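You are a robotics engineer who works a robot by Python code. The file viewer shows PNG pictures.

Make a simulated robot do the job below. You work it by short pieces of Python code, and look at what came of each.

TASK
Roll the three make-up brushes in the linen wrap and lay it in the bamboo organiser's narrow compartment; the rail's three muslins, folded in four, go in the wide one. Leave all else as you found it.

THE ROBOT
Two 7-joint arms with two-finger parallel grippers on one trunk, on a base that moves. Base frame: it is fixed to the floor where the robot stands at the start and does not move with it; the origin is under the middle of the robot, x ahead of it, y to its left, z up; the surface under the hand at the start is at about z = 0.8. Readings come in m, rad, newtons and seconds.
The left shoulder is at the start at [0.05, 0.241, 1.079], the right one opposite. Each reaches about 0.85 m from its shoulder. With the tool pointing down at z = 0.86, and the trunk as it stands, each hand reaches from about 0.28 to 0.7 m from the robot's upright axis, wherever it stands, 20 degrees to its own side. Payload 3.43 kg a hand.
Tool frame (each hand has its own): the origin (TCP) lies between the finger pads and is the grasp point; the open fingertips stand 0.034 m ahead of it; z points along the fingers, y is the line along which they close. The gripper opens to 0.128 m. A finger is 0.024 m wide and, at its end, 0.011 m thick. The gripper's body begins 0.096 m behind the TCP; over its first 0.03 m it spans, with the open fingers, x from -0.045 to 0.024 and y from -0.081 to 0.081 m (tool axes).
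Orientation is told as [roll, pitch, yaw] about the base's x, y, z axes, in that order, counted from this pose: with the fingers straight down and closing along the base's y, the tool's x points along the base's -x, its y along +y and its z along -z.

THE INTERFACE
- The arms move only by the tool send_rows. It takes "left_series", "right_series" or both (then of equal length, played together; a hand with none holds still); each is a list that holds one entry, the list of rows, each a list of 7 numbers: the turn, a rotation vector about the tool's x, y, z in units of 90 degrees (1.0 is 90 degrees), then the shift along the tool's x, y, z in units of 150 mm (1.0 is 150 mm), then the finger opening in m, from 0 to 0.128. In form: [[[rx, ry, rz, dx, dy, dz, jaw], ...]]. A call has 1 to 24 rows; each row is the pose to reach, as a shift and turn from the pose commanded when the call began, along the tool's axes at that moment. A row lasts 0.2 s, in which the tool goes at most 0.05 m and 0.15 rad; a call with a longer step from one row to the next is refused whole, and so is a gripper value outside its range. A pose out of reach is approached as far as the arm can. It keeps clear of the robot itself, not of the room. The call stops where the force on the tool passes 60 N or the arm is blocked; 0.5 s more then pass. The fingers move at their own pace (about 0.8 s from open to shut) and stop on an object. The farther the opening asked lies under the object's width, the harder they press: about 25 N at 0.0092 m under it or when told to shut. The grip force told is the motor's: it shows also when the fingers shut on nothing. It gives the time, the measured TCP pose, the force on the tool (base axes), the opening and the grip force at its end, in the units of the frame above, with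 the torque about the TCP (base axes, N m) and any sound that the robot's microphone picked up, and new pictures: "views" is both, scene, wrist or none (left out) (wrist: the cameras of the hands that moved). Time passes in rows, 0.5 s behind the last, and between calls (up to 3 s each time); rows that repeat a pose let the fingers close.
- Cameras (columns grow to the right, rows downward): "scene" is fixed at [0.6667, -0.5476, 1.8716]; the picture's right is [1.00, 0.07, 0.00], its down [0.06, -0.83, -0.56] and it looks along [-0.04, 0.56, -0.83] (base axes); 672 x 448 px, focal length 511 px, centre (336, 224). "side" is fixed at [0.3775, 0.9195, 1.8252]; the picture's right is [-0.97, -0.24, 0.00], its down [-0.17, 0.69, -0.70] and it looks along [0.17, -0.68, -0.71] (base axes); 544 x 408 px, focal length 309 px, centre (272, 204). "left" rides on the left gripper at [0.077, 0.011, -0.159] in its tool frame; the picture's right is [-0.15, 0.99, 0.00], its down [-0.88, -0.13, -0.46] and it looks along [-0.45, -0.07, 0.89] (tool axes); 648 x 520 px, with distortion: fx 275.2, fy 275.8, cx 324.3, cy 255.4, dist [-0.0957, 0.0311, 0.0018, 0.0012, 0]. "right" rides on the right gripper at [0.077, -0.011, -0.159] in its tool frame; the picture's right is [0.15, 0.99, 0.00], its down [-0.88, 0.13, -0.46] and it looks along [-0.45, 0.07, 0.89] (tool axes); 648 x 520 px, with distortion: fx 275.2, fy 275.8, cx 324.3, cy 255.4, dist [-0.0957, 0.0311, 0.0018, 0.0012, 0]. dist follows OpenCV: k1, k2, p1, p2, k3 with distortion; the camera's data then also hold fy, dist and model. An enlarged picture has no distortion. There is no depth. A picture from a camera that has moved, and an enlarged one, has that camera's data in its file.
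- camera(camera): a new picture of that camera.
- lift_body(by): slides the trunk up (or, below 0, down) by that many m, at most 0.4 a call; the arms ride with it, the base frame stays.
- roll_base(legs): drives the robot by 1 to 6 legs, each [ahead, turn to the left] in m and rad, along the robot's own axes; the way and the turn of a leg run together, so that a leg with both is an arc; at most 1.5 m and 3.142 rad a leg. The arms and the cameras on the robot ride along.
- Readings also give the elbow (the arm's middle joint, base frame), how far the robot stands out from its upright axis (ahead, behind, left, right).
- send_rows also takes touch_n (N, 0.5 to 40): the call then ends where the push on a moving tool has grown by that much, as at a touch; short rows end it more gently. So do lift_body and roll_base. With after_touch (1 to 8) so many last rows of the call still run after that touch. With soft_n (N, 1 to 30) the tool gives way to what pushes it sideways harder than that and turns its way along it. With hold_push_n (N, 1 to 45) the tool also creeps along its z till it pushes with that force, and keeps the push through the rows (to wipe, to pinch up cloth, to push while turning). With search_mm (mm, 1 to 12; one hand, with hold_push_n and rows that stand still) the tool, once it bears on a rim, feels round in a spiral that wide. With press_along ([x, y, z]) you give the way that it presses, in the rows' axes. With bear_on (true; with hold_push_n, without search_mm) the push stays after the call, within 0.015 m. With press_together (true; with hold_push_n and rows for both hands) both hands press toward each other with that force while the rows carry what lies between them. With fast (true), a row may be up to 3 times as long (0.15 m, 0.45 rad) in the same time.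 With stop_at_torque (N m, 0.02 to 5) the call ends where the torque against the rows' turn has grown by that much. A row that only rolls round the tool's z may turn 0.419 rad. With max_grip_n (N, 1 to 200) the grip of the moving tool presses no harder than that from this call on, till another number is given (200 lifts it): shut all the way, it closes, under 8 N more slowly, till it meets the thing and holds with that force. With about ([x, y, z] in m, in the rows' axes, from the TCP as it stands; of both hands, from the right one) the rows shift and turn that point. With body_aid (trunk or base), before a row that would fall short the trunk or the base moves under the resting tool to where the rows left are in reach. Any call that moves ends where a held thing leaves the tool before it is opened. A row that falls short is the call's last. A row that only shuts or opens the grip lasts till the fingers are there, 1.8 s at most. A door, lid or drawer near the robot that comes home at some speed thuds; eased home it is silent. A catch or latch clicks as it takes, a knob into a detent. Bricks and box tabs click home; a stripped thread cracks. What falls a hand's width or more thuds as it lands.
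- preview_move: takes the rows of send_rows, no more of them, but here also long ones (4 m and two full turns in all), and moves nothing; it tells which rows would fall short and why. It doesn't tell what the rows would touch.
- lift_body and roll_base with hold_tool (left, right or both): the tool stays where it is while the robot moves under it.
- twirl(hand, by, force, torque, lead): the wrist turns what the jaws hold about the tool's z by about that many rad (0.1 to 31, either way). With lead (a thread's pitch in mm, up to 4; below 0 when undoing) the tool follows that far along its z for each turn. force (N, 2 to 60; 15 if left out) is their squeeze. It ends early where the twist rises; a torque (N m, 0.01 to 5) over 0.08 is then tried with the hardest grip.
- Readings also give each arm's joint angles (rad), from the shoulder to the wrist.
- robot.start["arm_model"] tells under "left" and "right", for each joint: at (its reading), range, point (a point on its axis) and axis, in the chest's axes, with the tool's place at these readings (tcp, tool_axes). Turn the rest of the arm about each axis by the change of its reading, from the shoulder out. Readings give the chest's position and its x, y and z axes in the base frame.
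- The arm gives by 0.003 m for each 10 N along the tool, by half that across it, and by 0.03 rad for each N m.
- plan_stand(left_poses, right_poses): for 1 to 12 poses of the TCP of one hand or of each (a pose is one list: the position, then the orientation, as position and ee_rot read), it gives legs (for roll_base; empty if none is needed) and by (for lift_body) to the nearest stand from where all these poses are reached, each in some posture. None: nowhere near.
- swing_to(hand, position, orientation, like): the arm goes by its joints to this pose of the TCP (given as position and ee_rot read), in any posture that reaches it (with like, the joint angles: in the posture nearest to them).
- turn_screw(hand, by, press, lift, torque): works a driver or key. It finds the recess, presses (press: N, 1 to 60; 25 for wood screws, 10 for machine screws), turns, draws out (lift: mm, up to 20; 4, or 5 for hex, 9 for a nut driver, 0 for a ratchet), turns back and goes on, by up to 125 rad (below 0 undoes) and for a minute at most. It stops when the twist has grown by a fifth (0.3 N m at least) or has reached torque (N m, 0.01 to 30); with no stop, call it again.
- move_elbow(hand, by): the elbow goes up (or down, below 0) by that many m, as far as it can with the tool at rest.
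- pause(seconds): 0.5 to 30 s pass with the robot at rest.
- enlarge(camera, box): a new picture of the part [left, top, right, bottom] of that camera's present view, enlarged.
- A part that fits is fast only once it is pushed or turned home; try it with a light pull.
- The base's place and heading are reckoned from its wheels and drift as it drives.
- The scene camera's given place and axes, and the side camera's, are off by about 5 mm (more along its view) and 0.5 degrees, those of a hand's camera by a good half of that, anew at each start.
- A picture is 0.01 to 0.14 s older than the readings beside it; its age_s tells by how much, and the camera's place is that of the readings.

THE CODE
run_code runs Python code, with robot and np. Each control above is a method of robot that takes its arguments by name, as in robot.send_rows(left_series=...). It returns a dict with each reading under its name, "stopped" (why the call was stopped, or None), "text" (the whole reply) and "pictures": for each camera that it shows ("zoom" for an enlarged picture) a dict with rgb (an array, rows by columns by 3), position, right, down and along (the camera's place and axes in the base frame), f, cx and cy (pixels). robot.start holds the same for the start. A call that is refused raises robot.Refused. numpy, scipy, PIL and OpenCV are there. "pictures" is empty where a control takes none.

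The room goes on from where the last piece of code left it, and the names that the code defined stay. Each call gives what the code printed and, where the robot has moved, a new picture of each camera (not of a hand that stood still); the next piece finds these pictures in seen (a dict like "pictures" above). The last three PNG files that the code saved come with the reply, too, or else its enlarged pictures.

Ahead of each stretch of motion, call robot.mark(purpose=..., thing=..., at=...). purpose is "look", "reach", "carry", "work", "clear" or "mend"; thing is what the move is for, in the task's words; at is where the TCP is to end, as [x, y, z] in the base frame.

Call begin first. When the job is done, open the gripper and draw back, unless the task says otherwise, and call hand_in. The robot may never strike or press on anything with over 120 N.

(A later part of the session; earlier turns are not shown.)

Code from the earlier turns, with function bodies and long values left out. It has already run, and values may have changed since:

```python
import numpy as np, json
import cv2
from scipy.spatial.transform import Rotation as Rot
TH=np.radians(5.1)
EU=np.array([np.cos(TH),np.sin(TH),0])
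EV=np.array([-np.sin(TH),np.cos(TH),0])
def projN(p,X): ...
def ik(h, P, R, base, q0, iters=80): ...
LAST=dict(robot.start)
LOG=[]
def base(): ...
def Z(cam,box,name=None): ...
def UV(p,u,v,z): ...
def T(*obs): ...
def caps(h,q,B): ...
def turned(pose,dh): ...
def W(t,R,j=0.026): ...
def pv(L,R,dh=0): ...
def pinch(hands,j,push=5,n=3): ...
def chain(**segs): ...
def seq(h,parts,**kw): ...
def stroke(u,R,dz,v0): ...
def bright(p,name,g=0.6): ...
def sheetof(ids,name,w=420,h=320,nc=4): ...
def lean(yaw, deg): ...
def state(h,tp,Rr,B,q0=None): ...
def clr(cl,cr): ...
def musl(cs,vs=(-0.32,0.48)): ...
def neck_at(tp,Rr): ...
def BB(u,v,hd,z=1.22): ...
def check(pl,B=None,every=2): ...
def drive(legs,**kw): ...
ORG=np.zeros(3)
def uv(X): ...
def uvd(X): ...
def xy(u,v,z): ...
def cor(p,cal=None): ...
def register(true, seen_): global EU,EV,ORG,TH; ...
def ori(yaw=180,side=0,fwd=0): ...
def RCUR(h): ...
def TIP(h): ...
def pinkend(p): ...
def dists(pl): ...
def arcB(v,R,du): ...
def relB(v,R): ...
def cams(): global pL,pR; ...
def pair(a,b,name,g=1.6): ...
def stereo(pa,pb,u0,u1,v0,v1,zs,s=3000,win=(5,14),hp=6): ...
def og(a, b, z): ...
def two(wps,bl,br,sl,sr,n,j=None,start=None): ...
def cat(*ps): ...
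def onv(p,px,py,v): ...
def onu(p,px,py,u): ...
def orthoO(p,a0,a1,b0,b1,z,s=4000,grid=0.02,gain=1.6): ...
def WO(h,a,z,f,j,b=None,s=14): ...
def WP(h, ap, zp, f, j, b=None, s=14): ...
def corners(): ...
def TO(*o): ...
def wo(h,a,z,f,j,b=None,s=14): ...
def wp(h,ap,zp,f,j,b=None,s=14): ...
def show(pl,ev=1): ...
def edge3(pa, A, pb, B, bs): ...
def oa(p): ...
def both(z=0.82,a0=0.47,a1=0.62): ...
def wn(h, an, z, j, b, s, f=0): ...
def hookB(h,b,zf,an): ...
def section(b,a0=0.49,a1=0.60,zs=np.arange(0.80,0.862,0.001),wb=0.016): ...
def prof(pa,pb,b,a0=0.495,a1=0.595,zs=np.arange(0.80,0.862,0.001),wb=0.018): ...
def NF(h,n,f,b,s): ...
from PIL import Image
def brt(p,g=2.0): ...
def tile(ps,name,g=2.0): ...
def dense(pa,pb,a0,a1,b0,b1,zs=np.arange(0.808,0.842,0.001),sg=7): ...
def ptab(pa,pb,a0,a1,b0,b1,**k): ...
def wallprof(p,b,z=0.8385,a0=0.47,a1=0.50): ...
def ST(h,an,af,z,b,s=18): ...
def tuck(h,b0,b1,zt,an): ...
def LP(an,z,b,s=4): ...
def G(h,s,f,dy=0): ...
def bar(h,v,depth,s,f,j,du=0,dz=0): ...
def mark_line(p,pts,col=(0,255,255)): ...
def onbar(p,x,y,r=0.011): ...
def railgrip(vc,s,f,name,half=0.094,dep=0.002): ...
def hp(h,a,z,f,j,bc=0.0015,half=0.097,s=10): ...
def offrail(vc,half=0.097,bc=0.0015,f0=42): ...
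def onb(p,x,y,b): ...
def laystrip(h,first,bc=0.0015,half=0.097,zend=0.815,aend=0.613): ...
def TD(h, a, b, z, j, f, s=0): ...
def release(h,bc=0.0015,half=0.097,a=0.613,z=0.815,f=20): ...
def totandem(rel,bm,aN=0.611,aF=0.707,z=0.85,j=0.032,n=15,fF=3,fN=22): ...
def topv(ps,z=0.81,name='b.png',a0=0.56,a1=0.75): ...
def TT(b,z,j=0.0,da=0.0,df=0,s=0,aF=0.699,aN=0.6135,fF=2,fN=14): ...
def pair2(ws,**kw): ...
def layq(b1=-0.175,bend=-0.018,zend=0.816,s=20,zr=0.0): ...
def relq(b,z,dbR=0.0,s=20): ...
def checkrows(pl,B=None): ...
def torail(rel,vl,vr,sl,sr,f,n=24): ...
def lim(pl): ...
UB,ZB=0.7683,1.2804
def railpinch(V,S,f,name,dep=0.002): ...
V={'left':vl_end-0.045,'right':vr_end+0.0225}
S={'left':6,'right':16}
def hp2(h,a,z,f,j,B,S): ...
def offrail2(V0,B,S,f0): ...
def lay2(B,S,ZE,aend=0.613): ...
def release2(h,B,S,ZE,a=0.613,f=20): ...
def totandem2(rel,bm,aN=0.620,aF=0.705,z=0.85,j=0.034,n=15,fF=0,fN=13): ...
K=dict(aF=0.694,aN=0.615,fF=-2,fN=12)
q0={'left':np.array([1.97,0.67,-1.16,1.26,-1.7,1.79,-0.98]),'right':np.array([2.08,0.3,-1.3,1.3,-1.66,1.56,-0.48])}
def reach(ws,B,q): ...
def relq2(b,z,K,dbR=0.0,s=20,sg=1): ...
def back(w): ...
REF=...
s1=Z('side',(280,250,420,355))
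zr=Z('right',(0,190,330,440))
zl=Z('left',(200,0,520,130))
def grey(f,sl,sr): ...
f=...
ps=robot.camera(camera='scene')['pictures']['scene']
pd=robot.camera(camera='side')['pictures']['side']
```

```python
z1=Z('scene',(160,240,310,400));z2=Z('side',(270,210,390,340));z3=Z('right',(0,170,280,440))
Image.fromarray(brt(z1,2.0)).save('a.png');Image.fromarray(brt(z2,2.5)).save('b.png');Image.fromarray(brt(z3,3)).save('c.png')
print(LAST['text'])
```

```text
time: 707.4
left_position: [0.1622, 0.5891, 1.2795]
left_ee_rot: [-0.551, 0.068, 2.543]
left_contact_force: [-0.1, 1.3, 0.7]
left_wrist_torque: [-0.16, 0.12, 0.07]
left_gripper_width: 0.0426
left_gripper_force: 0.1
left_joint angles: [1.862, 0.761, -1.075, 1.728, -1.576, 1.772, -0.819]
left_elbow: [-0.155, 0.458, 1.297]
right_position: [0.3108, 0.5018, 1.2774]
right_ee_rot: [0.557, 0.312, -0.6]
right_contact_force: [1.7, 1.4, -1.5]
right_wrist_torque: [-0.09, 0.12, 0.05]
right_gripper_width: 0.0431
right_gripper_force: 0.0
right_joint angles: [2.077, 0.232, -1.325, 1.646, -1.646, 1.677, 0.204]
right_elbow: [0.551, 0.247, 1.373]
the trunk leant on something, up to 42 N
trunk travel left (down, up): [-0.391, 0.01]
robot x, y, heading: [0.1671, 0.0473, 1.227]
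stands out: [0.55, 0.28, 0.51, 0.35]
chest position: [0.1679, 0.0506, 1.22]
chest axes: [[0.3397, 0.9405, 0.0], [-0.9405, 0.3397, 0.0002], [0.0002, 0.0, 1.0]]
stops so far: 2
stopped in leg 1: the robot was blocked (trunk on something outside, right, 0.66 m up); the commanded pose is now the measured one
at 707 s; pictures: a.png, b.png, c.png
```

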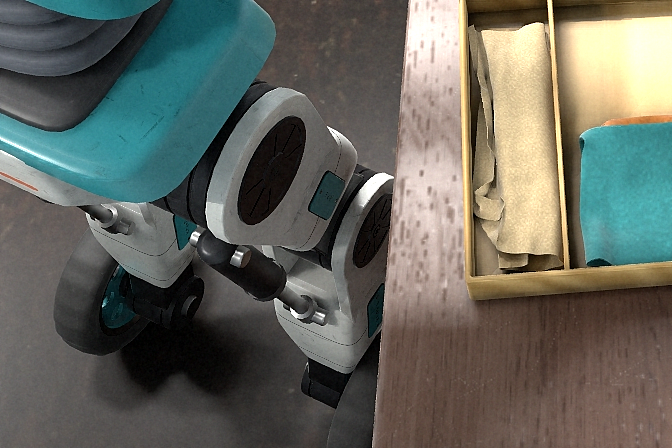

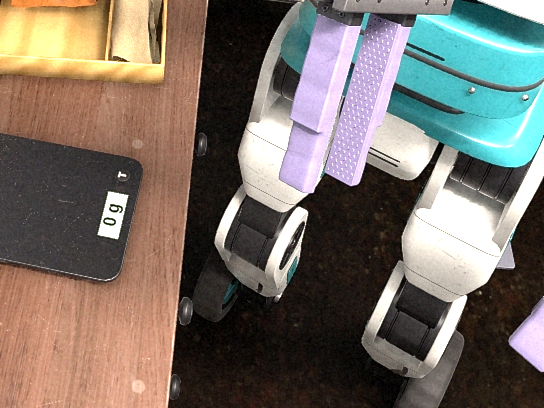

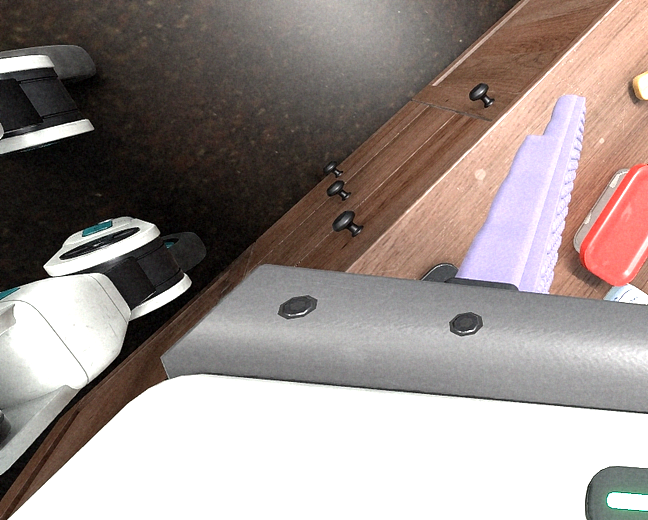

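```python
for nm,p,x,y in [('knob1',z2,202,145),('knob2',z2,186,310),('knob3',z2,176,386)]:
    print(nm,[UV(p,x,y,z).round(3).tolist() for z in (0.6,0.66,0.72)])
for nm,p,x,y in [('k',z3,342,220),('k',z3,335,188),('k',z3,330,168),('k',z3,478,93)]:
    print(nm,[UV(p,x,y,z).round(3).tolist() for z in (0.3,0.4,0.5,0.6,0.66,0.72)])
print('edge',UV(z2,208,0,0.8),UV(z2,170,400,0.8))
print('thigh',[UV(z2,240,160,z).round(3).tolist() for z in (0.5,0.6,0.66,0.72)])
print('thigh sc',[UV(z1,356,150,z).round(3).tolist() for z in (0.5,0.6,0.66,0.72)],[UV(z1,318,130,z).round(3).tolist() for z in (0.5,0.6,0.66,0.72)])
z4=Z('side',(270,200,380,300));Image.fromarray(brt(z4,3.5)).save('a.png')
z5=Z('left',(330,0,560,160));Image.fromarray(brt(z5,3.5)).save('b.png')
for r_ in LOG[-6:]: print(r_['time'],r_['robot x, y, heading'],r_['stopped'],r_['stands out'])
```

```text
knob1 [[0.422, 0.007, 0.6], [0.424, 0.05, 0.66], [0.426, 0.093, 0.72]]
knob2 [[0.425, 0.275, 0.6], [0.426, 0.305, 0.66], [0.428, 0.334, 0.72]]
knob3 [[0.429, 0.377, 0.6], [0.43, 0.402, 0.66], [0.431, 0.427, 0.72]]
k [[0.506, 0.253, 0.3], [0.485, 0.268, 0.4], [0.464, 0.283, 0.5], [0.443, 0.298, 0.6], [0.43, 0.307, 0.66], [0.417, 0.317, 0.72]]
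k [[0.453, 0.293, 0.3], [0.436, 0.305, 0.4], [0.42, 0.316, 0.5], [0.403, 0.328, 0.6], [0.393, 0.335, 0.66], [0.384, 0.342, 0.72]]
k [[0.419, 0.317, 0.3], [0.406, 0.326, 0.4], [0.392, 0.336, 0.5], [0.379, 0.345, 0.6], [0.371, 0.351, 0.66], [0.363, 0.357, 0.72]]
k [[0.511, 0.63, 0.3], [0.49, 0.612, 0.4], [0.468, 0.593, 0.5], [0.446, 0.575, 0.6], [0.433, 0.564, 0.66], [0.42, 0.553, 0.72]]
edge [ 0.4372 -0.1064  0.8   ] [0.4381 0.4753 0.8   ]
thigh [[0.357, -0.044, 0.5], [0.364, 0.026, 0.6], [0.369, 0.068, 0.66], [0.373, 0.11, 0.72]]
thigh sc [[0.345, 0.075, 0.5], [0.364, 0.026, 0.6], [0.376, -0.004, 0.66], [0.388, -0.033, 0.72]] [[0.302, 0.1, 0.5], [0.325, 0.048, 0.6], [0.339, 0.018, 0.66], [0.352, -0.013, 0.72]]
678.1 [0.1775, -0.1056, 0.121] None [0.62, 0.28, 0.3, 0.4]
682.7 [0.1775, -0.1056, 0.121] None [0.64, 0.28, 0.4, 0.3]
685.8 [0.1774, -0.1056, 0.121] None [0.59, 0.28, 0.49, 0.34]
689.2 [0.1775, -0.1056, 0.121] None [0.55, 0.28, 0.51, 0.35]
701.4 [0.1676, 0.0499, 1.623] stopped in leg 2: the robot was blocked (base on something outside, right, 0.07 m up); the commanded pose is now the measured one [0.55, 0.28, 0.52, 0.35]
707.4 [0.1671, 0.0473, 1.227] stopped in leg 1: the robot was blocked (trunk on something outside, right, 0.66 m up); the commanded pose is now the measured one [0.55, 0.28, 0.51, 0.35]
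at 707 s; pictures: a.png, b.png
```

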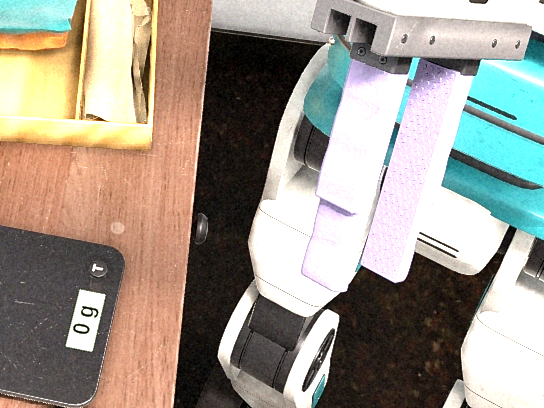

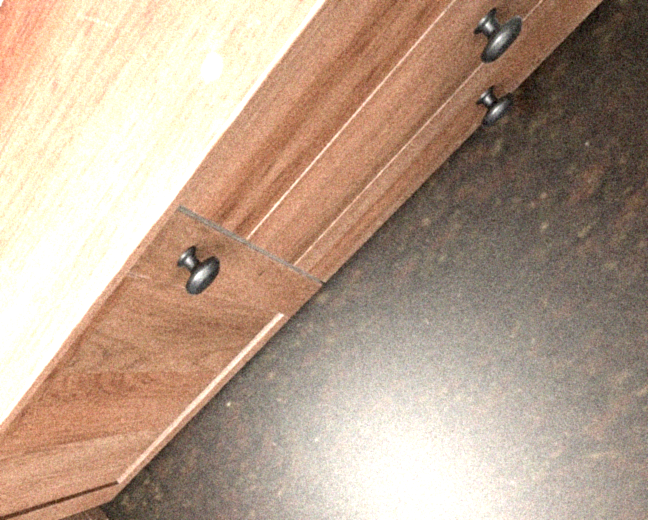

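```python
q0={h:np.array(LAST[h+'_joint angles']) for h in ('left','right')}
def railws(sl,sr,f=30,vl=0.421,vr=0.268): return {'left':[bar('left',vl,-0.04,sl,f,0.04),bar('left',vl,0.002,sl,f,0.04)],'right':[bar('right',vr,-0.04,sr,f,0.04),bar('right',vr,0.002,sr,f,0.04)]}
for (u_,v_) in [(0.165,0.0),(0.15,0.05),(0.16,0.10),(0.16,0.14)]:
    print('stand',u_,v_,'knob dist',np.hypot(0.42-u_,0.05-v_).round(3))
    for hd in (0,8,16,24,30):
        print('  rail hd',hd,reach(railws(4,20),BB(u_,v_,hd),q0))
print(K)
for r_ in LOG[-14:-4]: print(r_['time'],r_['chest position'],np.round(r_['left_joint angles'],2),np.round(r_['right_joint angles'],2))
```

```text
stand 0.165 0.0 knob dist 0.26
  rail hd 0 l e0.000 m0.30 el1.01 | r e0.226 m0.03 el0.35
  rail hd 8 l e0.000 m0.36 el0.81 | r e0.145 m0.02 el0.35
  rail hd 16 l e0.000 m0.37 el0.47 | r e0.000 m0.08 el0.36
  rail hd 24 l e0.020 m0.02 el0.05 | r e0.000 m0.39 el0.79
  rail hd 30 l e0.040 m0.02 el0.05 | r e0.000 m0.47 el0.99
stand 0.15 0.05 knob dist 0.27
  rail hd 0 l e0.000 m0.33 el1.05 | r e0.167 m0.02 el0.35
  rail hd 8 l e0.000 m0.39 el0.84 | r e0.044 m0.02 el0.18
  rail hd 16 l e0.000 m0.40 el0.51 | r e0.000 m0.33 el0.73
  rail hd 24 l e0.019 m0.02 el0.05 | r e0.000 m0.49 el1.00
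  rail hd 30 l e0.039 m0.02 el0.05 | r e0.000 m0.46 el1.15
stand 0.16 0.1 knob dist 0.265
  rail hd 0 l e0.000 m0.34 el1.18 | r e0.000 m0.03 el0.41
  rail hd 8 l e0.000 m0.40 el1.00 | r e0.000 m0.32 el0.80
  rail hd 16 l e0.000 m0.43 el0.75 | r e0.000 m0.52 el1.04
  rail hd 24 l e0.000 m0.17 el0.20 | r e0.000 m0.48 el1.24
  rail hd 30 l e0.022 m0.02 el0.05 | r e0.000 m0.43 el1.36
stand 0.16 0.14 knob dist 0.275
  rail hd 0 l e0.000 m0.36 el1.22 | r e0.000 m0.24 el0.73
  rail hd 8 l e0.000 m0.41 el1.04 | r e0.000 m0.47 el0.99
  rail hd 16 l e0.000 m0.44 el0.80 | r e0.000 m0.51 el1.19
  rail hd 24 l e0.000 m0.34 el0.40 | r e0.000 m0.46 el1.36
  rail hd 30 l e0.017 m0.02 el0.05 | r e0.000 m0.41 el1.47
{'aF': 0.694, 'aN': 0.615, 'fF': -2, 'fN': 12}
654.9 [0.1762, -0.1037, 1.2204] [ 1.19  0.82 -1.66  2.07 -2.31  1.2  -0.09] [ 1.28  0.52 -1.75  1.95 -2.31  1.11  0.05]
664.6 [0.1762, -0.1037, 1.2203] [ 1.31  0.27 -1.47  1.2  -1.82  1.51  0.98] [ 1.56 -0.04 -1.91  1.48 -1.79  1.23 -1.59]
666.1 [0.1761, -0.1036, 1.2203] [ 1.25  0.24 -1.49  1.13 -1.85  1.44  0.95] [ 1.49 -0.05 -1.94  1.43 -1.82  1.18 -1.61]
668.3 [0.1754, -0.1037, 1.2204] [ 1.25  0.24 -1.5   1.13 -1.85  1.43  0.95] [ 1.48 -0.06 -1.95  1.41 -1.83  1.18 -1.61]
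669.8 [0.1757, -0.1038, 1.2203] [ 1.25  0.23 -1.49  1.12 -1.82  1.46  0.94] [ 1.48 -0.06 -1.95  1.41 -1.83  1.18 -1.61]
672.2 [0.1753, -0.1038, 1.2203] [ 1.25  0.24 -1.49  1.12 -1.83  1.46  0.94] [ 1.48 -0.06 -1.95  1.41 -1.83  1.18 -1.61]
672.7 [0.1753, -0.1039, 1.2203] [ 1.25  0.24 -1.49  1.12 -1.83  1.46  0.94] [ 1.48 -0.06 -1.95  1.41 -1.83  1.18 -1.61]
674.8 [0.1762, -0.1036, 1.2203] [ 1.3   0.26 -1.47  1.17 -1.79  1.53  0.96] [ 1.55 -0.02 -1.9   1.48 -1.78  1.22 -1.61]
678.1 [0.1762, -0.1036, 1.2203] [ 1.4  -0.06 -1.34  1.03 -1.77  1.38  1.12] [ 1.84  0.39 -1.95  1.96 -1.78  1.5  -1.67]
682.7 [0.1762, -0.1039, 1.2196] [ 1.16  0.36 -1.34  1.24 -1.7   1.27  0.85] [ 1.52 -0.2  -2.    1.3  -1.76  1.47 -1.68]
at 707 s; pictures: none, as the robot has not moved
```

```python
qT={'left':np.array([1.25,0.24,-1.49,1.13,-1.85,1.44,0.95]),'right':np.array([1.49,-0.05,-1.94,1.43,-1.82,1.18,-1.61])}
qL={'left':np.array([1.19,0.82,-1.66,2.07,-2.31,1.2,-0.09]),'right':np.array([1.28,0.52,-1.75,1.95,-2.31,1.11,0.05])}
def reach2(ws,B,q):
    o=[];qq={h:q[h].copy() for h in ws};E={h:0 for h in ws};M={h:9 for h in ws};EL={h:9 for h in ws};c=9
    for i in range(len(ws['left'])):
        cs={}
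        for h in ws:
            P,R,_=W(*ws[h][i]);qq[h],e_,m_,_=ik(h,P,R,B,qq[h],60);E[h]=max(E[h],e_);M[h]=min(M[h],m_);EL[h]=min(EL[h],qq[h][3]);cs[h]=caps(h,qq[h],B)
        c=min(c,clr(cs['left'],cs['right'])[0])
    return ' | '.join('%s e%.3f m%.2f el%.2f'%(h[0],E[h],M[h],EL[h]) for h in ws)+' clr %.3f'%c
def tws(L): return {h:[w[h] for w in L] for h in ('left','right')}
tp=tws([TT(0.047,0.809,**K)]);tl=tws([TT(0.1,0.95,s=-10,**K),TT(0.18,0.945,s=-18,**K),TT(0.02,0.816,s=-20,**K)])
Bg={'left':0.105,'right':-0.048};Sg={'left':14,'right':14}
lw={h:[hp2(h,0.613,0.816,20,0,Bg,Sg),hp2(h,0.764,0.945,24,0,Bg,Sg)] for h in Bg}
print('ref',reach2(tws([TT(0.0,0.809,**K)]),BB(0.166,-0.119,1.5),qT))
for (u_,v_) in [(0.165,0.0),(0.165,0.037),(0.16,0.10),(0.16,0.14)]:
    print('stand',u_,v_)
    for hd in (-15,-22,-30,-38,-45):
        B=BB(u_,v_,hd)
        print('  hd',hd,'pinch',reach2(tp,B,qT),'\n      place',reach2(tl,B,qT),'\n      lay',reach2(lw,B,qL))
```

```text
ref l e0.000 m0.56 el1.08 | r e0.000 m0.48 el1.53 clr -0.017
stand 0.165 0.0
  hd -15 pinch l e0.000 m0.67 el1.34 | r e0.000 m0.36 el1.44 clr -0.017 
      place l e0.000 m0.36 el0.81 | r e0.000 m0.24 el1.43 clr -0.017 
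      lay l e0.000 m0.30 el1.90 | r e0.000 m0.60 el1.27 clr 0.034
  hd -22 pinch l e0.000 m0.67 el1.50 | r e0.000 m0.21 el1.31 clr -0.017 
      place l e0.000 m0.33 el1.05 | r e0.000 m0.09 el1.30 clr -0.017 
      lay l e0.000 m0.20 el2.02 | r e0.000 m0.40 el1.08 clr 0.034
  hd -30 pinch l e0.000 m0.67 el1.66 | r e0.000 m0.05 el1.15 clr -0.017 
      place l e0.000 m0.28 el1.27 | r e0.057 m0.02 el1.17 clr -0.019 
      lay l e0.000 m0.10 el2.15 | r e0.000 m0.15 el0.82 clr 0.034
  hd -38 pinch l e0.000 m0.68 el1.80 | r e0.082 m0.02 el1.02 clr 0.007 
      place l e0.000 m0.20 el1.46 | r e0.145 m0.02 el1.10 clr -0.017 
      lay l e0.002 m0.02 el2.25 | r e0.096 m0.02 el0.52 clr 0.037
  hd -45 pinch l e0.000 m0.61 el1.91 | r e0.159 m0.02 el0.96 clr 0.045 
      place l e0.000 m0.16 el1.60 | r e0.209 m0.02 el0.95 clr -0.016 
      lay l e0.037 m0.02 el2.33 | r e0.244 m0.02 el0.64 clr 0.046
stand 0.165 0.037
  hd -15 pinch l e0.000 m0.67 el1.24 | r e0.000 m0.47 el1.53 clr -0.017 
      place l e0.000 m0.20 el0.53 | r e0.000 m0.36 el1.54 clr -0.017 
      lay l e0.000 m0.36 el1.85 | r e0.000 m0.68 el1.30 clr 0.034
  hd -22 pinch l e0.000 m0.67 el1.40 | r e0.000 m0.32 el1.40 clr -0.017 
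      place l e0.000 m0.35 el0.86 | r e0.000 m0.21 el1.41 clr -0.017 
      lay l e0.000 m0.26 el1.98 | r e0.000 m0.48 el1.11 clr 0.034
  hd -30 pinch l e0.000 m0.67 el1.57 | r e0.000 m0.15 el1.24 clr -0.017 
      place l e0.000 m0.31 el1.12 | r e0.000 m0.04 el1.26 clr -0.017 
      lay l e0.000 m0.15 el2.11 | r e0.000 m0.23 el0.85 clr 0.034
  hd -38 pinch l e0.000 m0.67 el1.72 | r e0.020 m0.02 el1.08 clr -0.013 
      place l e0.000 m0.24 el1.33 | r e0.085 m0.02 el1.14 clr -0.017 
      lay l e0.000 m0.06 el2.22 | r e0.056 m0.02 el0.50 clr 0.037
  hd -45 pinch l e0.000 m0.67 el1.84 | r e0.107 m0.02 el0.98 clr 0.026 
      place l e0.000 m0.18 el1.48 | r e0.158 m0.02 el0.98 clr -0.017 
      lay l e0.018 m0.02 el2.31 | r e0.219 m0.02 el0.58 clr 0.039
stand 0.16 0.1
  hd -15 pinch l e0.000 m0.49 el0.96 | r e0.000 m0.64 el1.61 clr -0.017 
      place l e0.044 m0.02 el0.10 | r e0.000 m0.54 el1.64 clr -0.017 
      lay l e0.000 m0.47 el1.71 | r e0.000 m0.71 el1.28 clr 0.034
  hd -22 pinch l e0.000 m0.67 el1.17 | r e0.000 m0.48 el1.48 clr -0.017 
      place l e0.007 m0.11 el0.25 | r e0.000 m0.39 el1.50 clr -0.021 
      lay l e0.000 m0.40 el1.85 | r e0.000 m0.59 el1.09 clr 0.034
  hd -30 pinch l e0.000 m0.68 el1.37 | r e0.000 m0.31 el1.32 clr -0.017 
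      place l e0.000 m0.34 el0.73 | r e0.000 m0.22 el1.32 clr -0.017 
      lay l e0.000 m0.29 el1.99 | r e0.000 m0.32 el0.81 clr 0.034
  hd -38 pinch l e0.000 m0.68 el1.54 | r e0.000 m0.13 el1.15 clr -0.017 
      place l e0.000 m0.30 el1.03 | r e0.000 m0.05 el1.13 clr -0.017 
      lay l e0.000 m0.18 el2.12 | r e0.035 m0.02 el0.35 clr 0.037
  hd -45 pinch l e0.000 m0.68 el1.68 | r e0.027 m0.02 el0.99 clr -0.006 
      place l e0.000 m0.24 el1.22 | r e0.075 m0.02 el0.94 clr -0.017 
      lay l e0.000 m0.09 el2.22 | r e0.218 m0.02 el0.05 clr 0.037
stand 0.16 0.14
  hd -15 pinch l e0.000 m0.32 el0.73 | r e0.000 m0.74 el1.66 clr -0.017 
      place l e0.109 m0.02 el0.05 | r e0.000 m0.54 el1.63 clr -0.017 
      lay l e0.000 m0.52 el1.61 | r e0.000 m0.73 el1.27 clr 0.034
  hd -22 pinch l e0.000 m0.56 el0.99 | r e0.000 m0.59 el1.52 clr -0.017 
      place l e0.033 m0.02 el0.11 | r e0.000 m0.44 el1.49 clr -0.017 
      lay l e0.000 m0.47 el1.75 | r e0.000 m0.65 el1.07 clr 0.034
  hd -30 pinch l e0.000 m0.67 el1.23 | r e0.000 m0.41 el1.36 clr -0.017 
      place l e0.002 m0.10 el0.13 | r e0.000 m0.32 el1.31 clr -0.018 
      lay l e0.000 m0.39 el1.90 | r e0.000 m0.38 el0.78 clr 0.034
  hd -38 pinch l e0.000 m0.68 el1.42 | r e0.000 m0.22 el1.19 clr -0.017 
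      place l e0.000 m0.32 el0.77 | r e0.000 m0.15 el1.11 clr -0.017 
      lay l e0.000 m0.27 el2.04 | r e0.043 m0.02 el0.20 clr 0.037
  hd -45 pinch l e0.000 m0.68 el1.56 | r e0.000 m0.06 el1.02 clr -0.017 
      place l e0.000 m0.28 el1.03 | r e0.014 m0.02 el0.91 clr -0.017 
      lay l e0.000 m0.18 el2.15 | r e0.071 m0.02 el0.05 clr 0.037
at 707 s; pictures: none, as the robot has not moved
```

```python
for st in [(0.166,0.005),(0.14,0.126)]:
    print(st)
    for hd in ((14,18,22) if st[1]<0.1 else (4,10,16)):
        for sl,sr in ((4,20),(0,24),(-4,28),(10,14)):
            print('  hd',hd,sl,sr,reach2(railws(sl,sr),BB(*st,hd),q0))
```

```text
(0.166, 0.005)
  hd 14 4 20 l e0.000 m0.38 el0.62 | r e0.015 m0.02 el0.25 clr 0.029
  hd 14 0 24 l e0.000 m0.39 el0.68 | r e0.000 m0.16 el0.55 clr 0.021
  hd 14 -4 28 l e0.000 m0.40 el0.75 | r e0.000 m0.26 el0.72 clr 0.024
  hd 14 10 14 l e0.000 m0.36 el0.50 | r e0.100 m0.06 el0.35 clr 0.045
  hd 18 4 20 l e0.000 m0.33 el0.36 | r e0.000 m0.21 el0.58 clr 0.018
  hd 18 0 24 l e0.000 m0.39 el0.48 | r e0.000 m0.31 el0.74 clr 0.021
  hd 18 -4 28 l e0.000 m0.41 el0.57 | r e0.000 m0.39 el0.86 clr 0.024
  hd 18 10 14 l e0.003 m0.12 el0.16 | r e0.044 m0.02 el0.17 clr 0.035
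  hd 22 4 20 l e0.012 m0.02 el0.05 | r e0.000 m0.36 el0.76 clr 0.005
  hd 22 0 24 l e0.004 m0.02 el0.05 | r e0.000 m0.43 el0.88 clr 0.020
  hd 22 -4 28 l e0.000 m0.18 el0.22 | r e0.000 m0.50 el0.99 clr 0.024
  hd 22 10 14 l e0.018 m0.02 el0.05 | r e0.000 m0.20 el0.49 clr 0.013
(0.14, 0.126)
  hd 4 4 20 l e0.000 m0.39 el1.01 | r e0.000 m0.24 el0.64 clr 0.018
  hd 4 0 24 l e0.000 m0.38 el1.02 | r e0.000 m0.32 el0.76 clr 0.021
  hd 4 -4 28 l e0.000 m0.37 el1.03 | r e0.000 m0.39 el0.86 clr 0.024
  hd 4 10 14 l e0.000 m0.41 el0.99 | r e0.000 m0.08 el0.36 clr 0.016
  hd 10 4 20 l e0.000 m0.42 el0.83 | r e0.000 m0.44 el0.87 clr 0.018
  hd 10 0 24 l e0.000 m0.41 el0.85 | r e0.000 m0.50 el0.96 clr 0.021
  hd 10 -4 28 l e0.000 m0.41 el0.86 | r e0.000 m0.56 el1.04 clr 0.024
  hd 10 10 14 l e0.000 m0.43 el0.82 | r e0.000 m0.33 el0.71 clr 0.016
  hd 16 4 20 l e0.000 m0.43 el0.59 | r e0.000 m0.52 el1.05 clr 0.018
  hd 16 0 24 l e0.000 m0.42 el0.61 | r e0.000 m0.57 el1.12 clr 0.021
  hd 16 -4 28 l e0.000 m0.42 el0.64 | r e0.000 m0.61 el1.19 clr 0.024
  hd 16 10 14 l e0.000 m0.43 el0.56 | r e0.000 m0.45 el0.92 clr 0.016
at 707 s; pictures: none, as the robot has not moved
```

```python
print(V,S,B if not isinstance(B,tuple) else '',f if 'f' in globals() else '')
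def G2(h,s,f,dy=0):
    sg=1 if h=='left' else -1
    return Rot.from_rotvec(-EV*np.radians(f)).as_matrix()@ori(sg*90+dy,sg*s,0)
def bar2(h,v,depth,s,f,j,du=0,dz=0):
    R=G2(h,s,f);d=np.array([R[:,2]@EU,R[:,2]@EV,R[2,2]]);return (tuple(np.array([UB+du,v,ZB+dz])+d*depth),R,j)
def railws2(sl,sr,f=30,vl=0.421,vr=0.268): return {'left':[bar2('left',vl,-0.04,sl,f,0.04),bar2('left',vl,0.002,sl,f,0.04)],'right':[bar2('right',vr,-0.04,sr,f,0.04),bar2('right',vr,0.002,sr,f,0.04)]}
for hd in (14,16,18,20):
    for sl,sr in ((2,20),(0,22),(-2,24),(-4,26)):
        print('  hd',hd,sl,sr,reach2(railws(sl,sr+2),BB(0.165,-0.005,hd),q0),'  //G2',reach2(railws2(sl,sr),BB(0.165,-0.005,hd),q0))
```

```text
{'left': np.float64(0.16010000000000002), 'right': np.float64(-0.005400000000000002)} {'left': 6, 'right': 16}  34
  hd 14 2 20 l e0.000 m0.38 el0.60 | r e0.027 m0.02 el0.22 clr 0.033   //G2 l e0.000 m0.38 el0.59 | r e0.043 m0.02 el0.15 clr 0.037
  hd 14 0 22 l e0.000 m0.39 el0.64 | r e0.000 m0.09 el0.42 clr 0.021   //G2 l e0.000 m0.39 el0.64 | r e0.000 m0.06 el0.33 clr 0.023
  hd 14 -2 24 l e0.000 m0.39 el0.67 | r e0.000 m0.15 el0.54 clr 0.022   //G2 l e0.000 m0.39 el0.68 | r e0.000 m0.14 el0.47 clr 0.025
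  hd 14 -4 26 l e0.000 m0.40 el0.71 | r e0.000 m0.21 el0.63 clr 0.024   //G2 l e0.000 m0.40 el0.71 | r e0.000 m0.20 el0.57 clr 0.026
  hd 16 2 20 l e0.000 m0.38 el0.49 | r e0.000 m0.11 el0.44 clr 0.019   //G2 l e0.000 m0.38 el0.48 | r e0.000 m0.09 el0.36 clr 0.022
  hd 16 0 22 l e0.000 m0.39 el0.54 | r e0.000 m0.18 el0.55 clr 0.021   //G2 l e0.000 m0.39 el0.54 | r e0.000 m0.17 el0.50 clr 0.023
  hd 16 -2 24 l e0.000 m0.40 el0.58 | r e0.000 m0.23 el0.64 clr 0.022   //G2 l e0.000 m0.40 el0.59 | r e0.000 m0.23 el0.59 clr 0.025
  hd 16 -4 26 l e0.000 m0.40 el0.62 | r e0.000 m0.28 el0.72 clr 0.024   //G2 l e0.000 m0.40 el0.63 | r e0.000 m0.28 el0.67 clr 0.026
  hd 18 2 20 l e0.000 m0.29 el0.33 | r e0.000 m0.20 el0.56 clr 0.019   //G2 l e0.000 m0.27 el0.31 | r e0.000 m0.20 el0.52 clr 0.022
  hd 18 0 22 l e0.000 m0.37 el0.40 | r e0.000 m0.26 el0.65 clr 0.021   //G2 l e0.000 m0.37 el0.40 | r e0.000 m0.25 el0.61 clr 0.023
  hd 18 -2 24 l e0.000 m0.40 el0.47 | r e0.000 m0.30 el0.73 clr 0.022   //G2 l e0.000 m0.40 el0.47 | r e0.000 m0.30 el0.69 clr 0.025
  hd 18 -4 26 l e0.000 m0.40 el0.52 | r e0.000 m0.34 el0.80 clr 0.024   //G2 l e0.000 m0.40 el0.53 | r e0.000 m0.35 el0.75 clr 0.026
  hd 20 2 20 l e0.004 m0.10 el0.13 | r e0.000 m0.28 el0.66 clr 0.019   //G2 l e0.004 m0.02 el0.05 | r e0.000 m0.28 el0.63 clr 0.021
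  hd 20 0 22 l e0.001 m0.10 el0.13 | r e0.000 m0.32 el0.74 clr 0.020   //G2 l e0.001 m0.10 el0.13 | r e0.000 m0.33 el0.70 clr 0.023
  hd 20 -2 24 l e0.000 m0.23 el0.27 | r e0.000 m0.37 el0.81 clr 0.022   //G2 l e0.000 m0.25 el0.28 | r e0.000 m0.37 el0.77 clr 0.025
  hd 20 -4 26 l e0.000 m0.33 el0.37 | r e0.000 m0.40 el0.87 clr 0.024   //G2 l e0.000 m0.35 el0.38 | r e0.000 m0.41 el0.83 clr 0.026
at 707 s; pictures: none, as the robot has not moved
```

```python
robot.mark(purpose='mend',thing='grey muslin',at=[float(x) for x in xy(0.64,0.16,1.28)])
r=drive([(-0.07,0),(0,-23),(0.031,0),(0,-25)])
```

```text
t 711.5 stopped None
  left tip [0.6136 0.3183 1.2509] rot [-31.7   3.9  97.4] F [1.2, 0.0, 1.0] w 0.0426 g 0.0 q [ 1.86  0.76 -1.08  1.73 -1.58  1.77 -0.82]
  right tip [0.6307 0.1577 1.2495] rot [ 31.9  17.9 -82.7] F [3.1, -0.5, -1.0] w 0.0431 g 0.1 q [ 2.08  0.23 -1.32  1.65 -1.65  1.68  0.2 ]
   ['stops so far: 2']
base [ 0.165 -0.003] heading 16.5 : [0.55, 0.28, 0.52, 0.35]
c
at 711 s; pictures: scene, right, left, side
```

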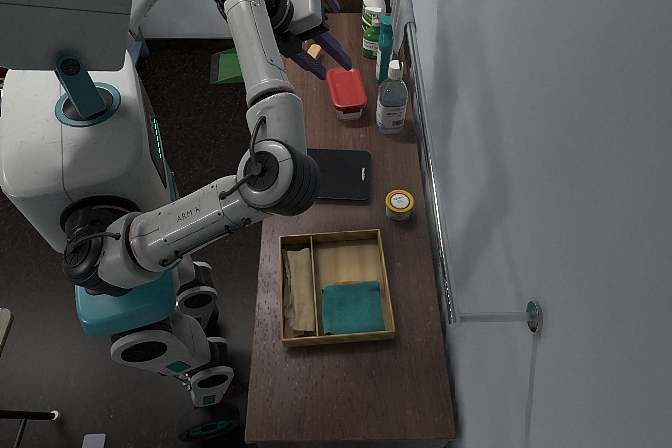

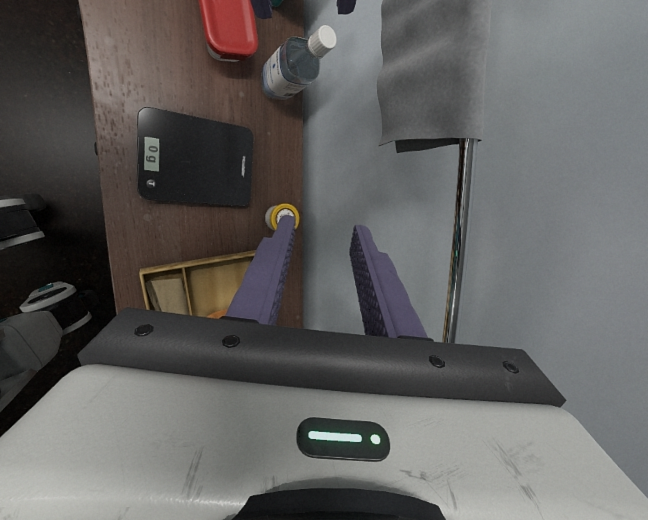

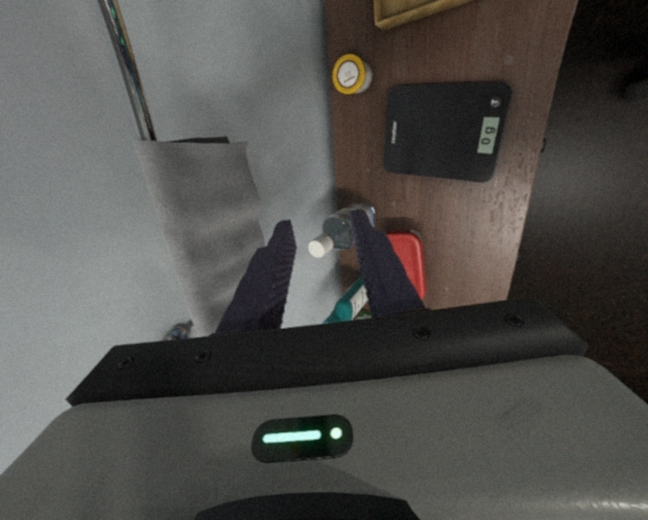

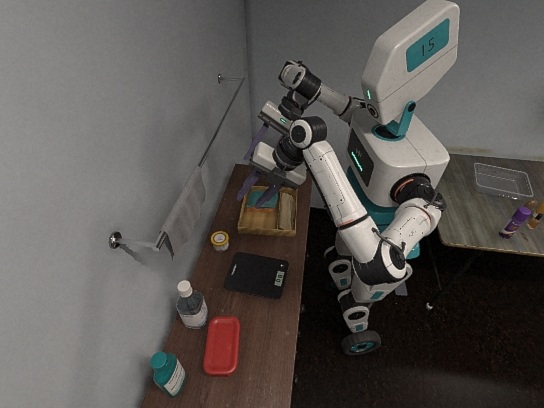

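```python
zr=Z('right',(110,80,330,320));zl=Z('left',(320,0,540,200));zs=Z('scene',(265,135,425,255))
print(REF)
def marks(p,pts,g=1.8):
    im=brt(p,g).copy()
    for X in pts:
        m=projN(cor(p),np.array([xy(*X)]))[0];cv2.circle(im,(int(round(m[0])),int(round(m[1]))),2,(0,255,255),-1)
    return im
pts=[(x[0],x[1],0.8395) for x in (REF.values() if isinstance(REF,dict) else REF)]
for p,n in ((zr,'a.png'),(zl,'b.png'),(zs,'c.png')):
    im=marks(p,pts);Image.fromarray(cv2.resize(im,None,fx=2,fy=2,interpolation=cv2.INTER_CUBIC)).save(n);print(im.shape)
```

```text
{'NR': array([ 0.506 , -0.1978,  0.8395]), 'NL': array([0.4886, 0.0593, 0.8395]), 'FL': array([0.7282, 0.0773, 0.8412]), 'FR': array([ 0.7469, -0.181 ,  0.8395])}
(520, 648, 3)
(520, 648, 3)
(448, 672, 3)
at 711 s; pictures: a.png, b.png, c.png
```

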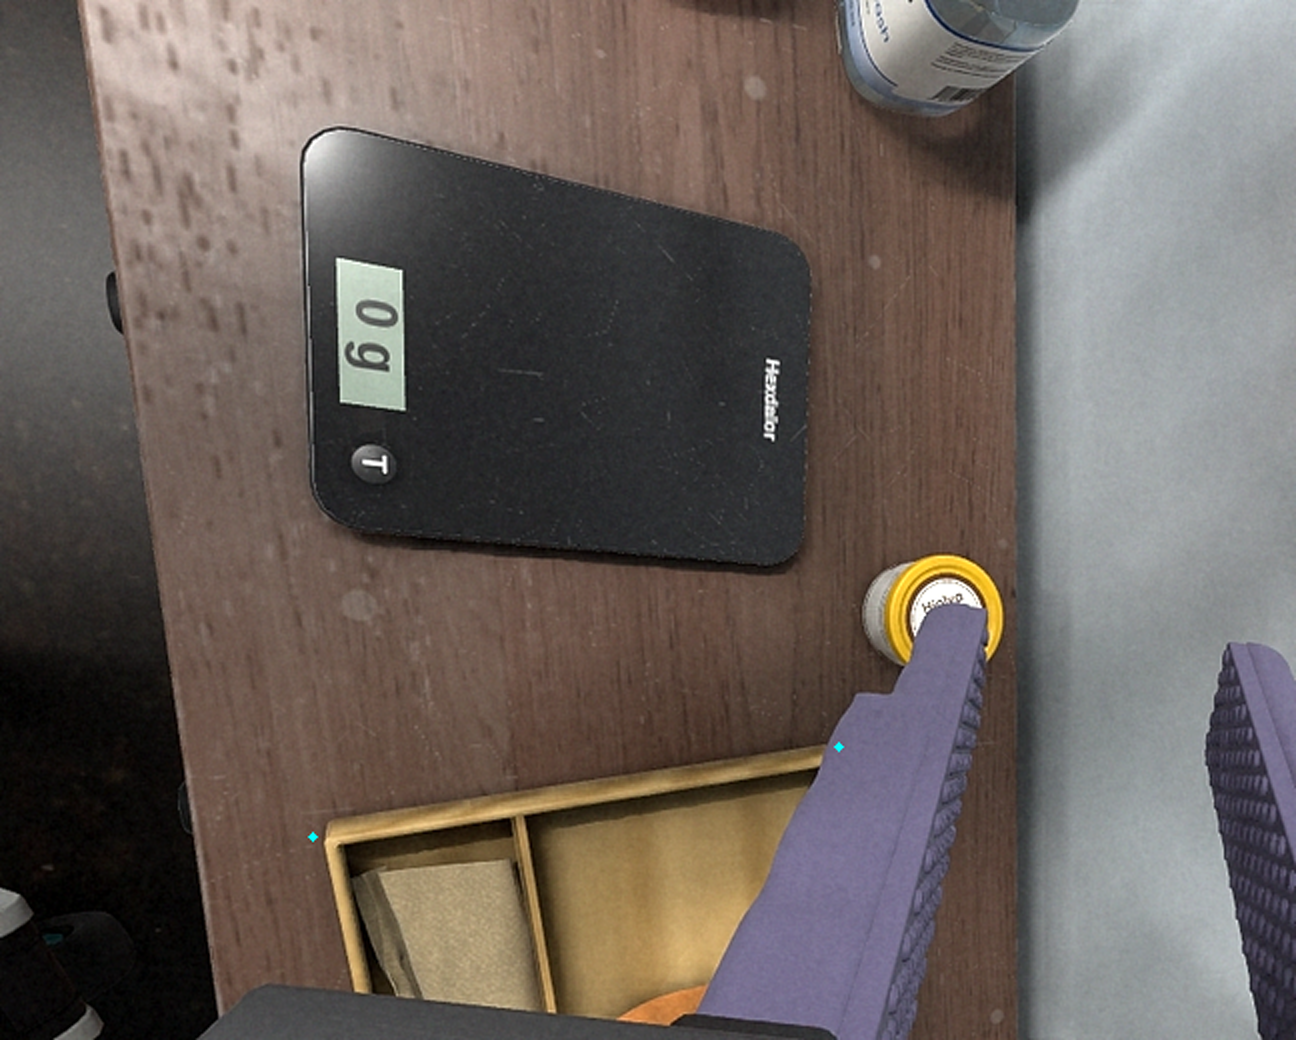

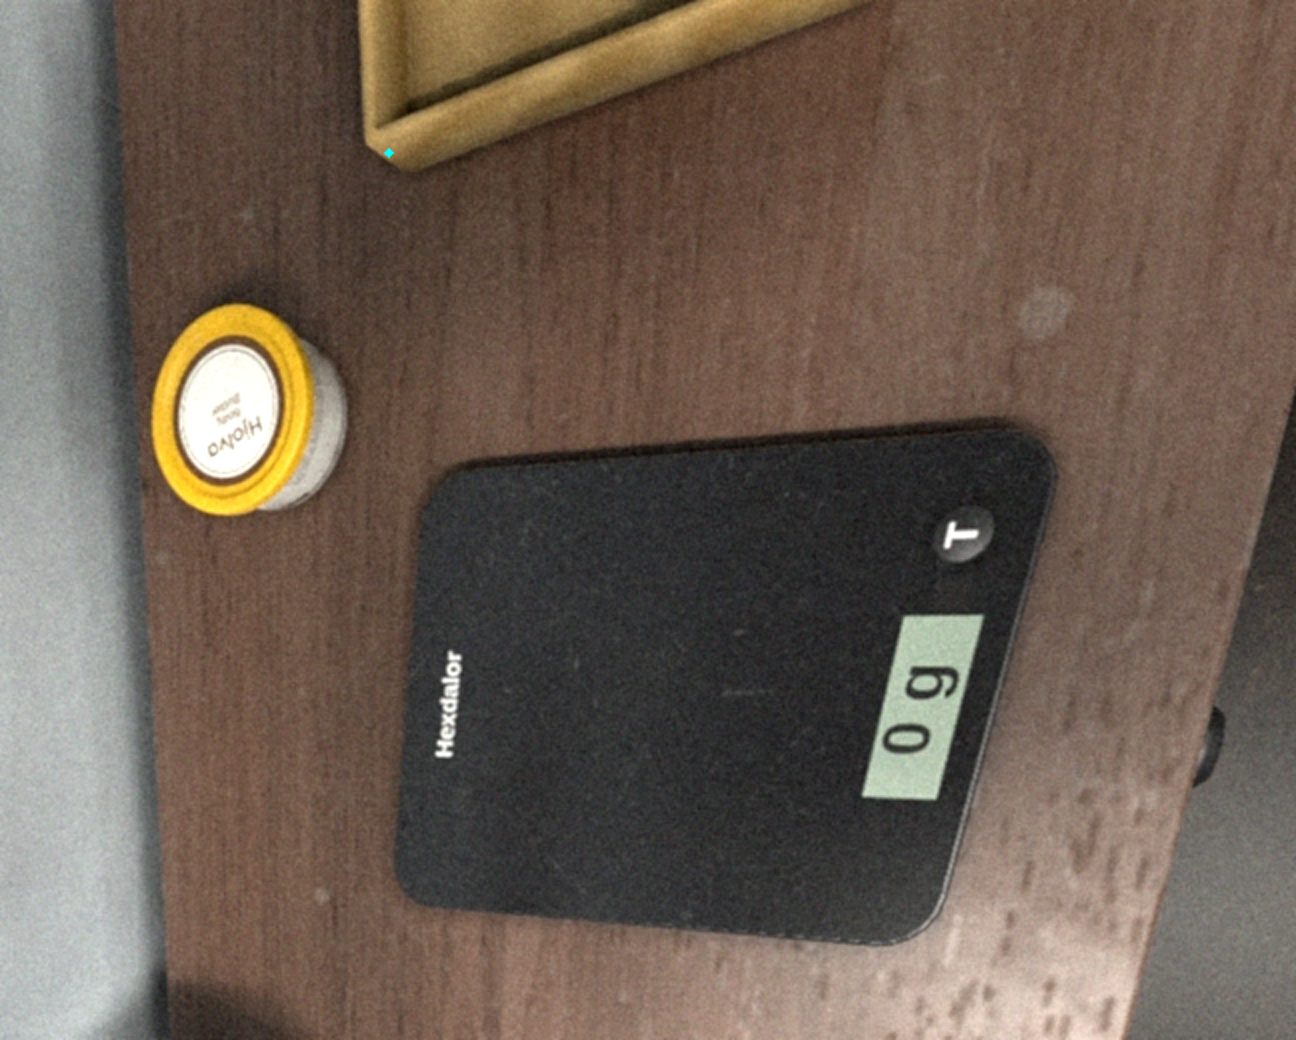

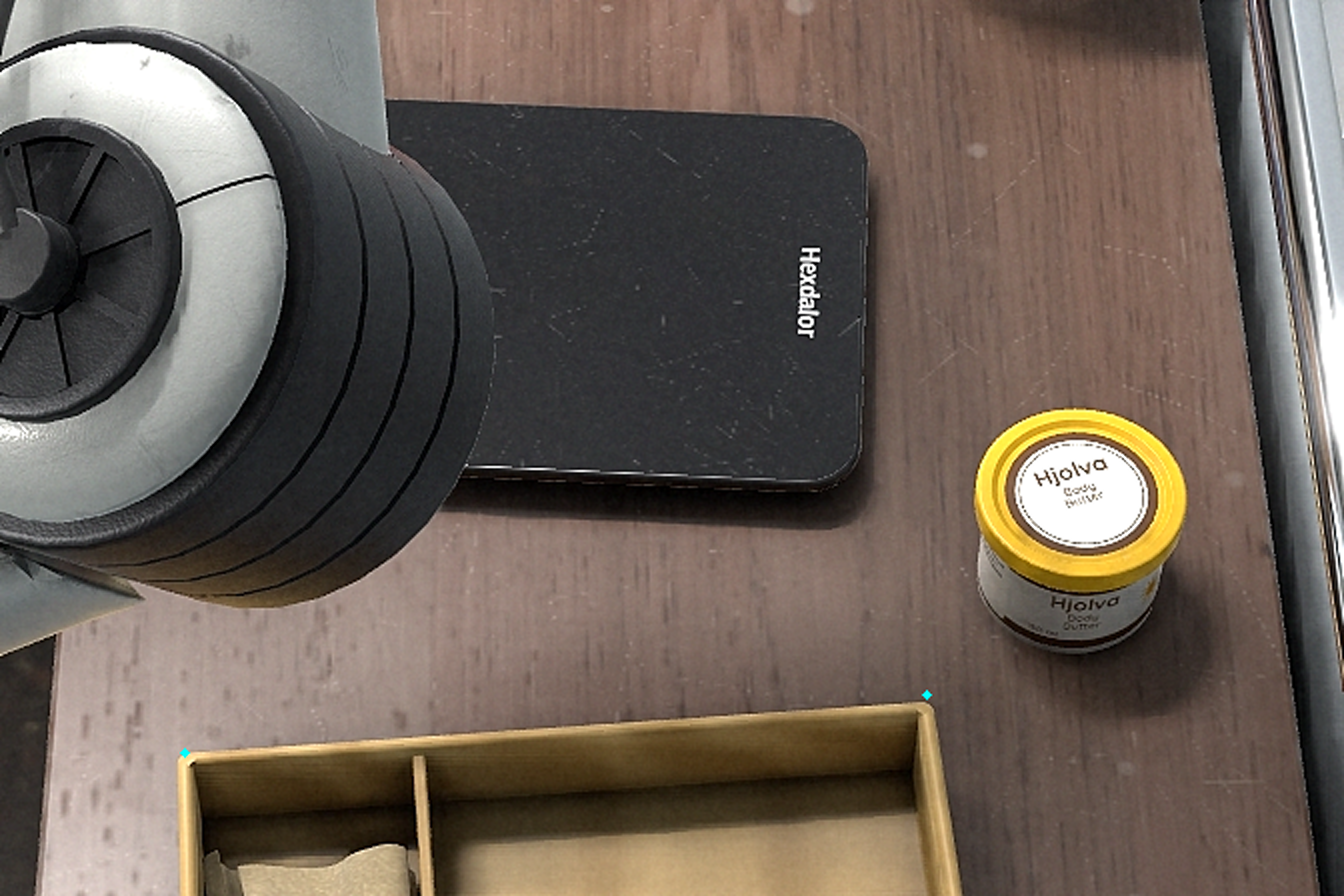

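```python
h2=lambda p,x,y:(p,x/2,y/2)
for nm,o in {'H':((zr,773,360),(zl,444,756),(zs,810,249)),'r':((zr,770,440),(zl,453,652),(zs,806,337)),'spot':((zr,874,262),(zl,321,896),(zs,976,151))}.items():
    X,e=T(h2(*o[0]),h2(*o[1]));zz=0.8 if nm=='spot' else 0.819
    print(nm,X.round(4),np.round(e,4),[UV(*h2(*k),zz).round(4).tolist() for k in o])
print('T',T(h2(zr,374,464),h2(zl,963,534)))
print('NL',UV(zr,163,419,0.8395),UV(zs,91,378,0.8395),'FL',UV(zl,184,71,0.8395),UV(zs,465,352,0.8395))
print('edge',[UV(zr,x/2,y/2,0.8).round(4) for x,y in ((79,0),(220,1010),(1016,200),(1017,1000))],[UV(zs,x/2,y/2,0.8).round(4) for x,y in ((37,890),(1203,40),(1309,880))])
br=Z('right',(360,0,520,350));bl=Z('left',(80,0,280,350))
line=[(UB,v_,ZB) for v_ in np.arange(0.0,0.52,0.02)]
Image.fromarray(mark_line(br,line)).save('a.png');Image.fromarray(mark_line(bl,line)).save('b.png')
```

```text
H [0.7155 0.2837 0.8002] [0. 0.] [[0.7094, 0.2806, 0.819], [0.709, 0.2827, 0.819], [0.701, 0.2821, 0.819]]
r [0.7122 0.2422 0.7993] [0.0005 0.0005] [[0.7056, 0.2401, 0.819], [0.7061, 0.2425, 0.819], [0.6977, 0.2419, 0.819]]
spot [0.7854 0.3475 0.7769] [0.0006 0.0006] [[0.7752, 0.3414, 0.8], [0.7758, 0.3442, 0.8], [0.7664, 0.3441, 0.8]]
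T (array([0.5286, 0.221 , 0.8045]), [0.0003, 0.0003])
NL [0.4936 0.0579 0.8395] [0.4881 0.0579 0.8395] FL [0.7356 0.0728 0.8395] [0.7292 0.0732 0.8395]
edge [array([0.4489, 0.3933, 0.8   ]), array([ 0.444 , -0.0249,  0.8   ]), array([0.8664, 0.3883, 0.8   ]), array([ 0.8595, -0.1152,  0.8   ])] [array([0.4382, 0.0323, 0.8   ]), array([0.8565, 0.398 , 0.8   ]), array([0.8525, 0.0282, 0.8   ])]
at 711 s; pictures: a.png, b.png
```

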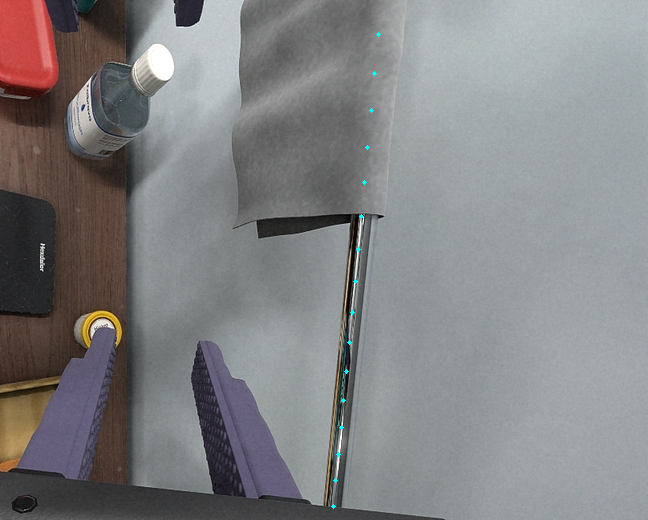

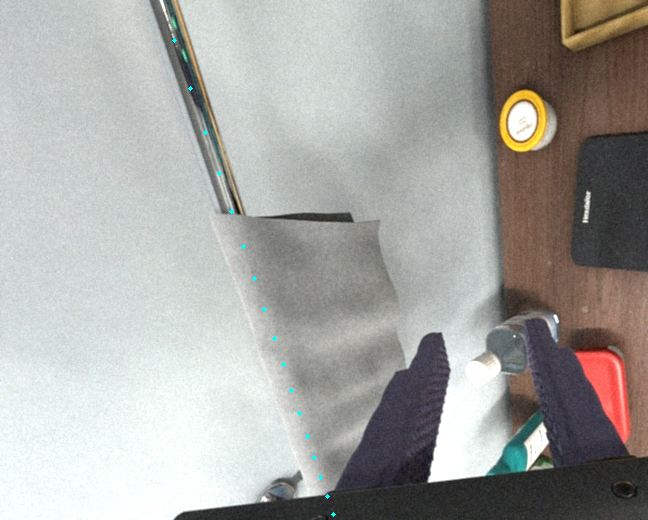

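```python
true=[(0.701,0.2821),(0.6977,0.2419),(0.7664,0.3441),(0.4881,0.0579),(0.7292,0.0732)]
seen_=[(0.7092,0.2816),(0.7058,0.2413),(0.7755,0.3428),(0.4936,0.0579),(0.7356,0.0728)]
SAVE=(ORG.copy(),TH);register(true,seen_)
b=base();print(uv([b[0],b[1],0]),np.degrees(b[2]-TH))
print('right end',onbar(br,372,214),onbar(bl,228,213))
print('bar rays',[[UV(p,x,y,z).round(4).tolist() for z in (1.2804,1.275)] for p,x,y in ((br,358,230),(br,333,500),(bl,232,205),(bl,170,10))])
print('hems',T((br,234,228),(bl,380,221)),T((br,258,238),(bl,351,213)))
zd=Z('side',(130,150,230,275));Image.fromarray(brt(zd,1.8)).save('a.png')
zs2=Z('scene',(360,0,460,70));Image.fromarray(brt(zs2,1.8)).save('b.png')
```

```text
TH 4.95 ORG [0.0066 0.0033 0.    ] res [[0.0001, 0.0003], [0.0003, 0.0002], [0.0005, 0.0], [-0.0007, -0.001], [-0.0001, 0.0006]]
[ 0.159  -0.0069  0.    ] 16.9356427101531
right end (array([0.76  , 0.2411, 1.2874]), np.float64(0.0022)) (array([0.758 , 0.2422, 1.2842]), np.float64(0.0011))
bar rays [[[0.7584, 0.2327, 1.2804], [0.7677, 0.2347, 1.275]], [[0.7606, 0.0467, 1.2804], [0.77, 0.0417, 1.275]], [[0.7581, 0.2381, 1.2804], [0.769, 0.2376, 1.275]], [[0.7563, 0.1507, 1.2804], [0.7671, 0.1466, 1.275]]]
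hems (array([0.768 , 0.2552, 1.1584]), [0.0007, 0.0007]) (array([0.7866, 0.247 , 1.1713]), [0.0, 0.0])
at 711 s; pictures: a.png, b.png
```

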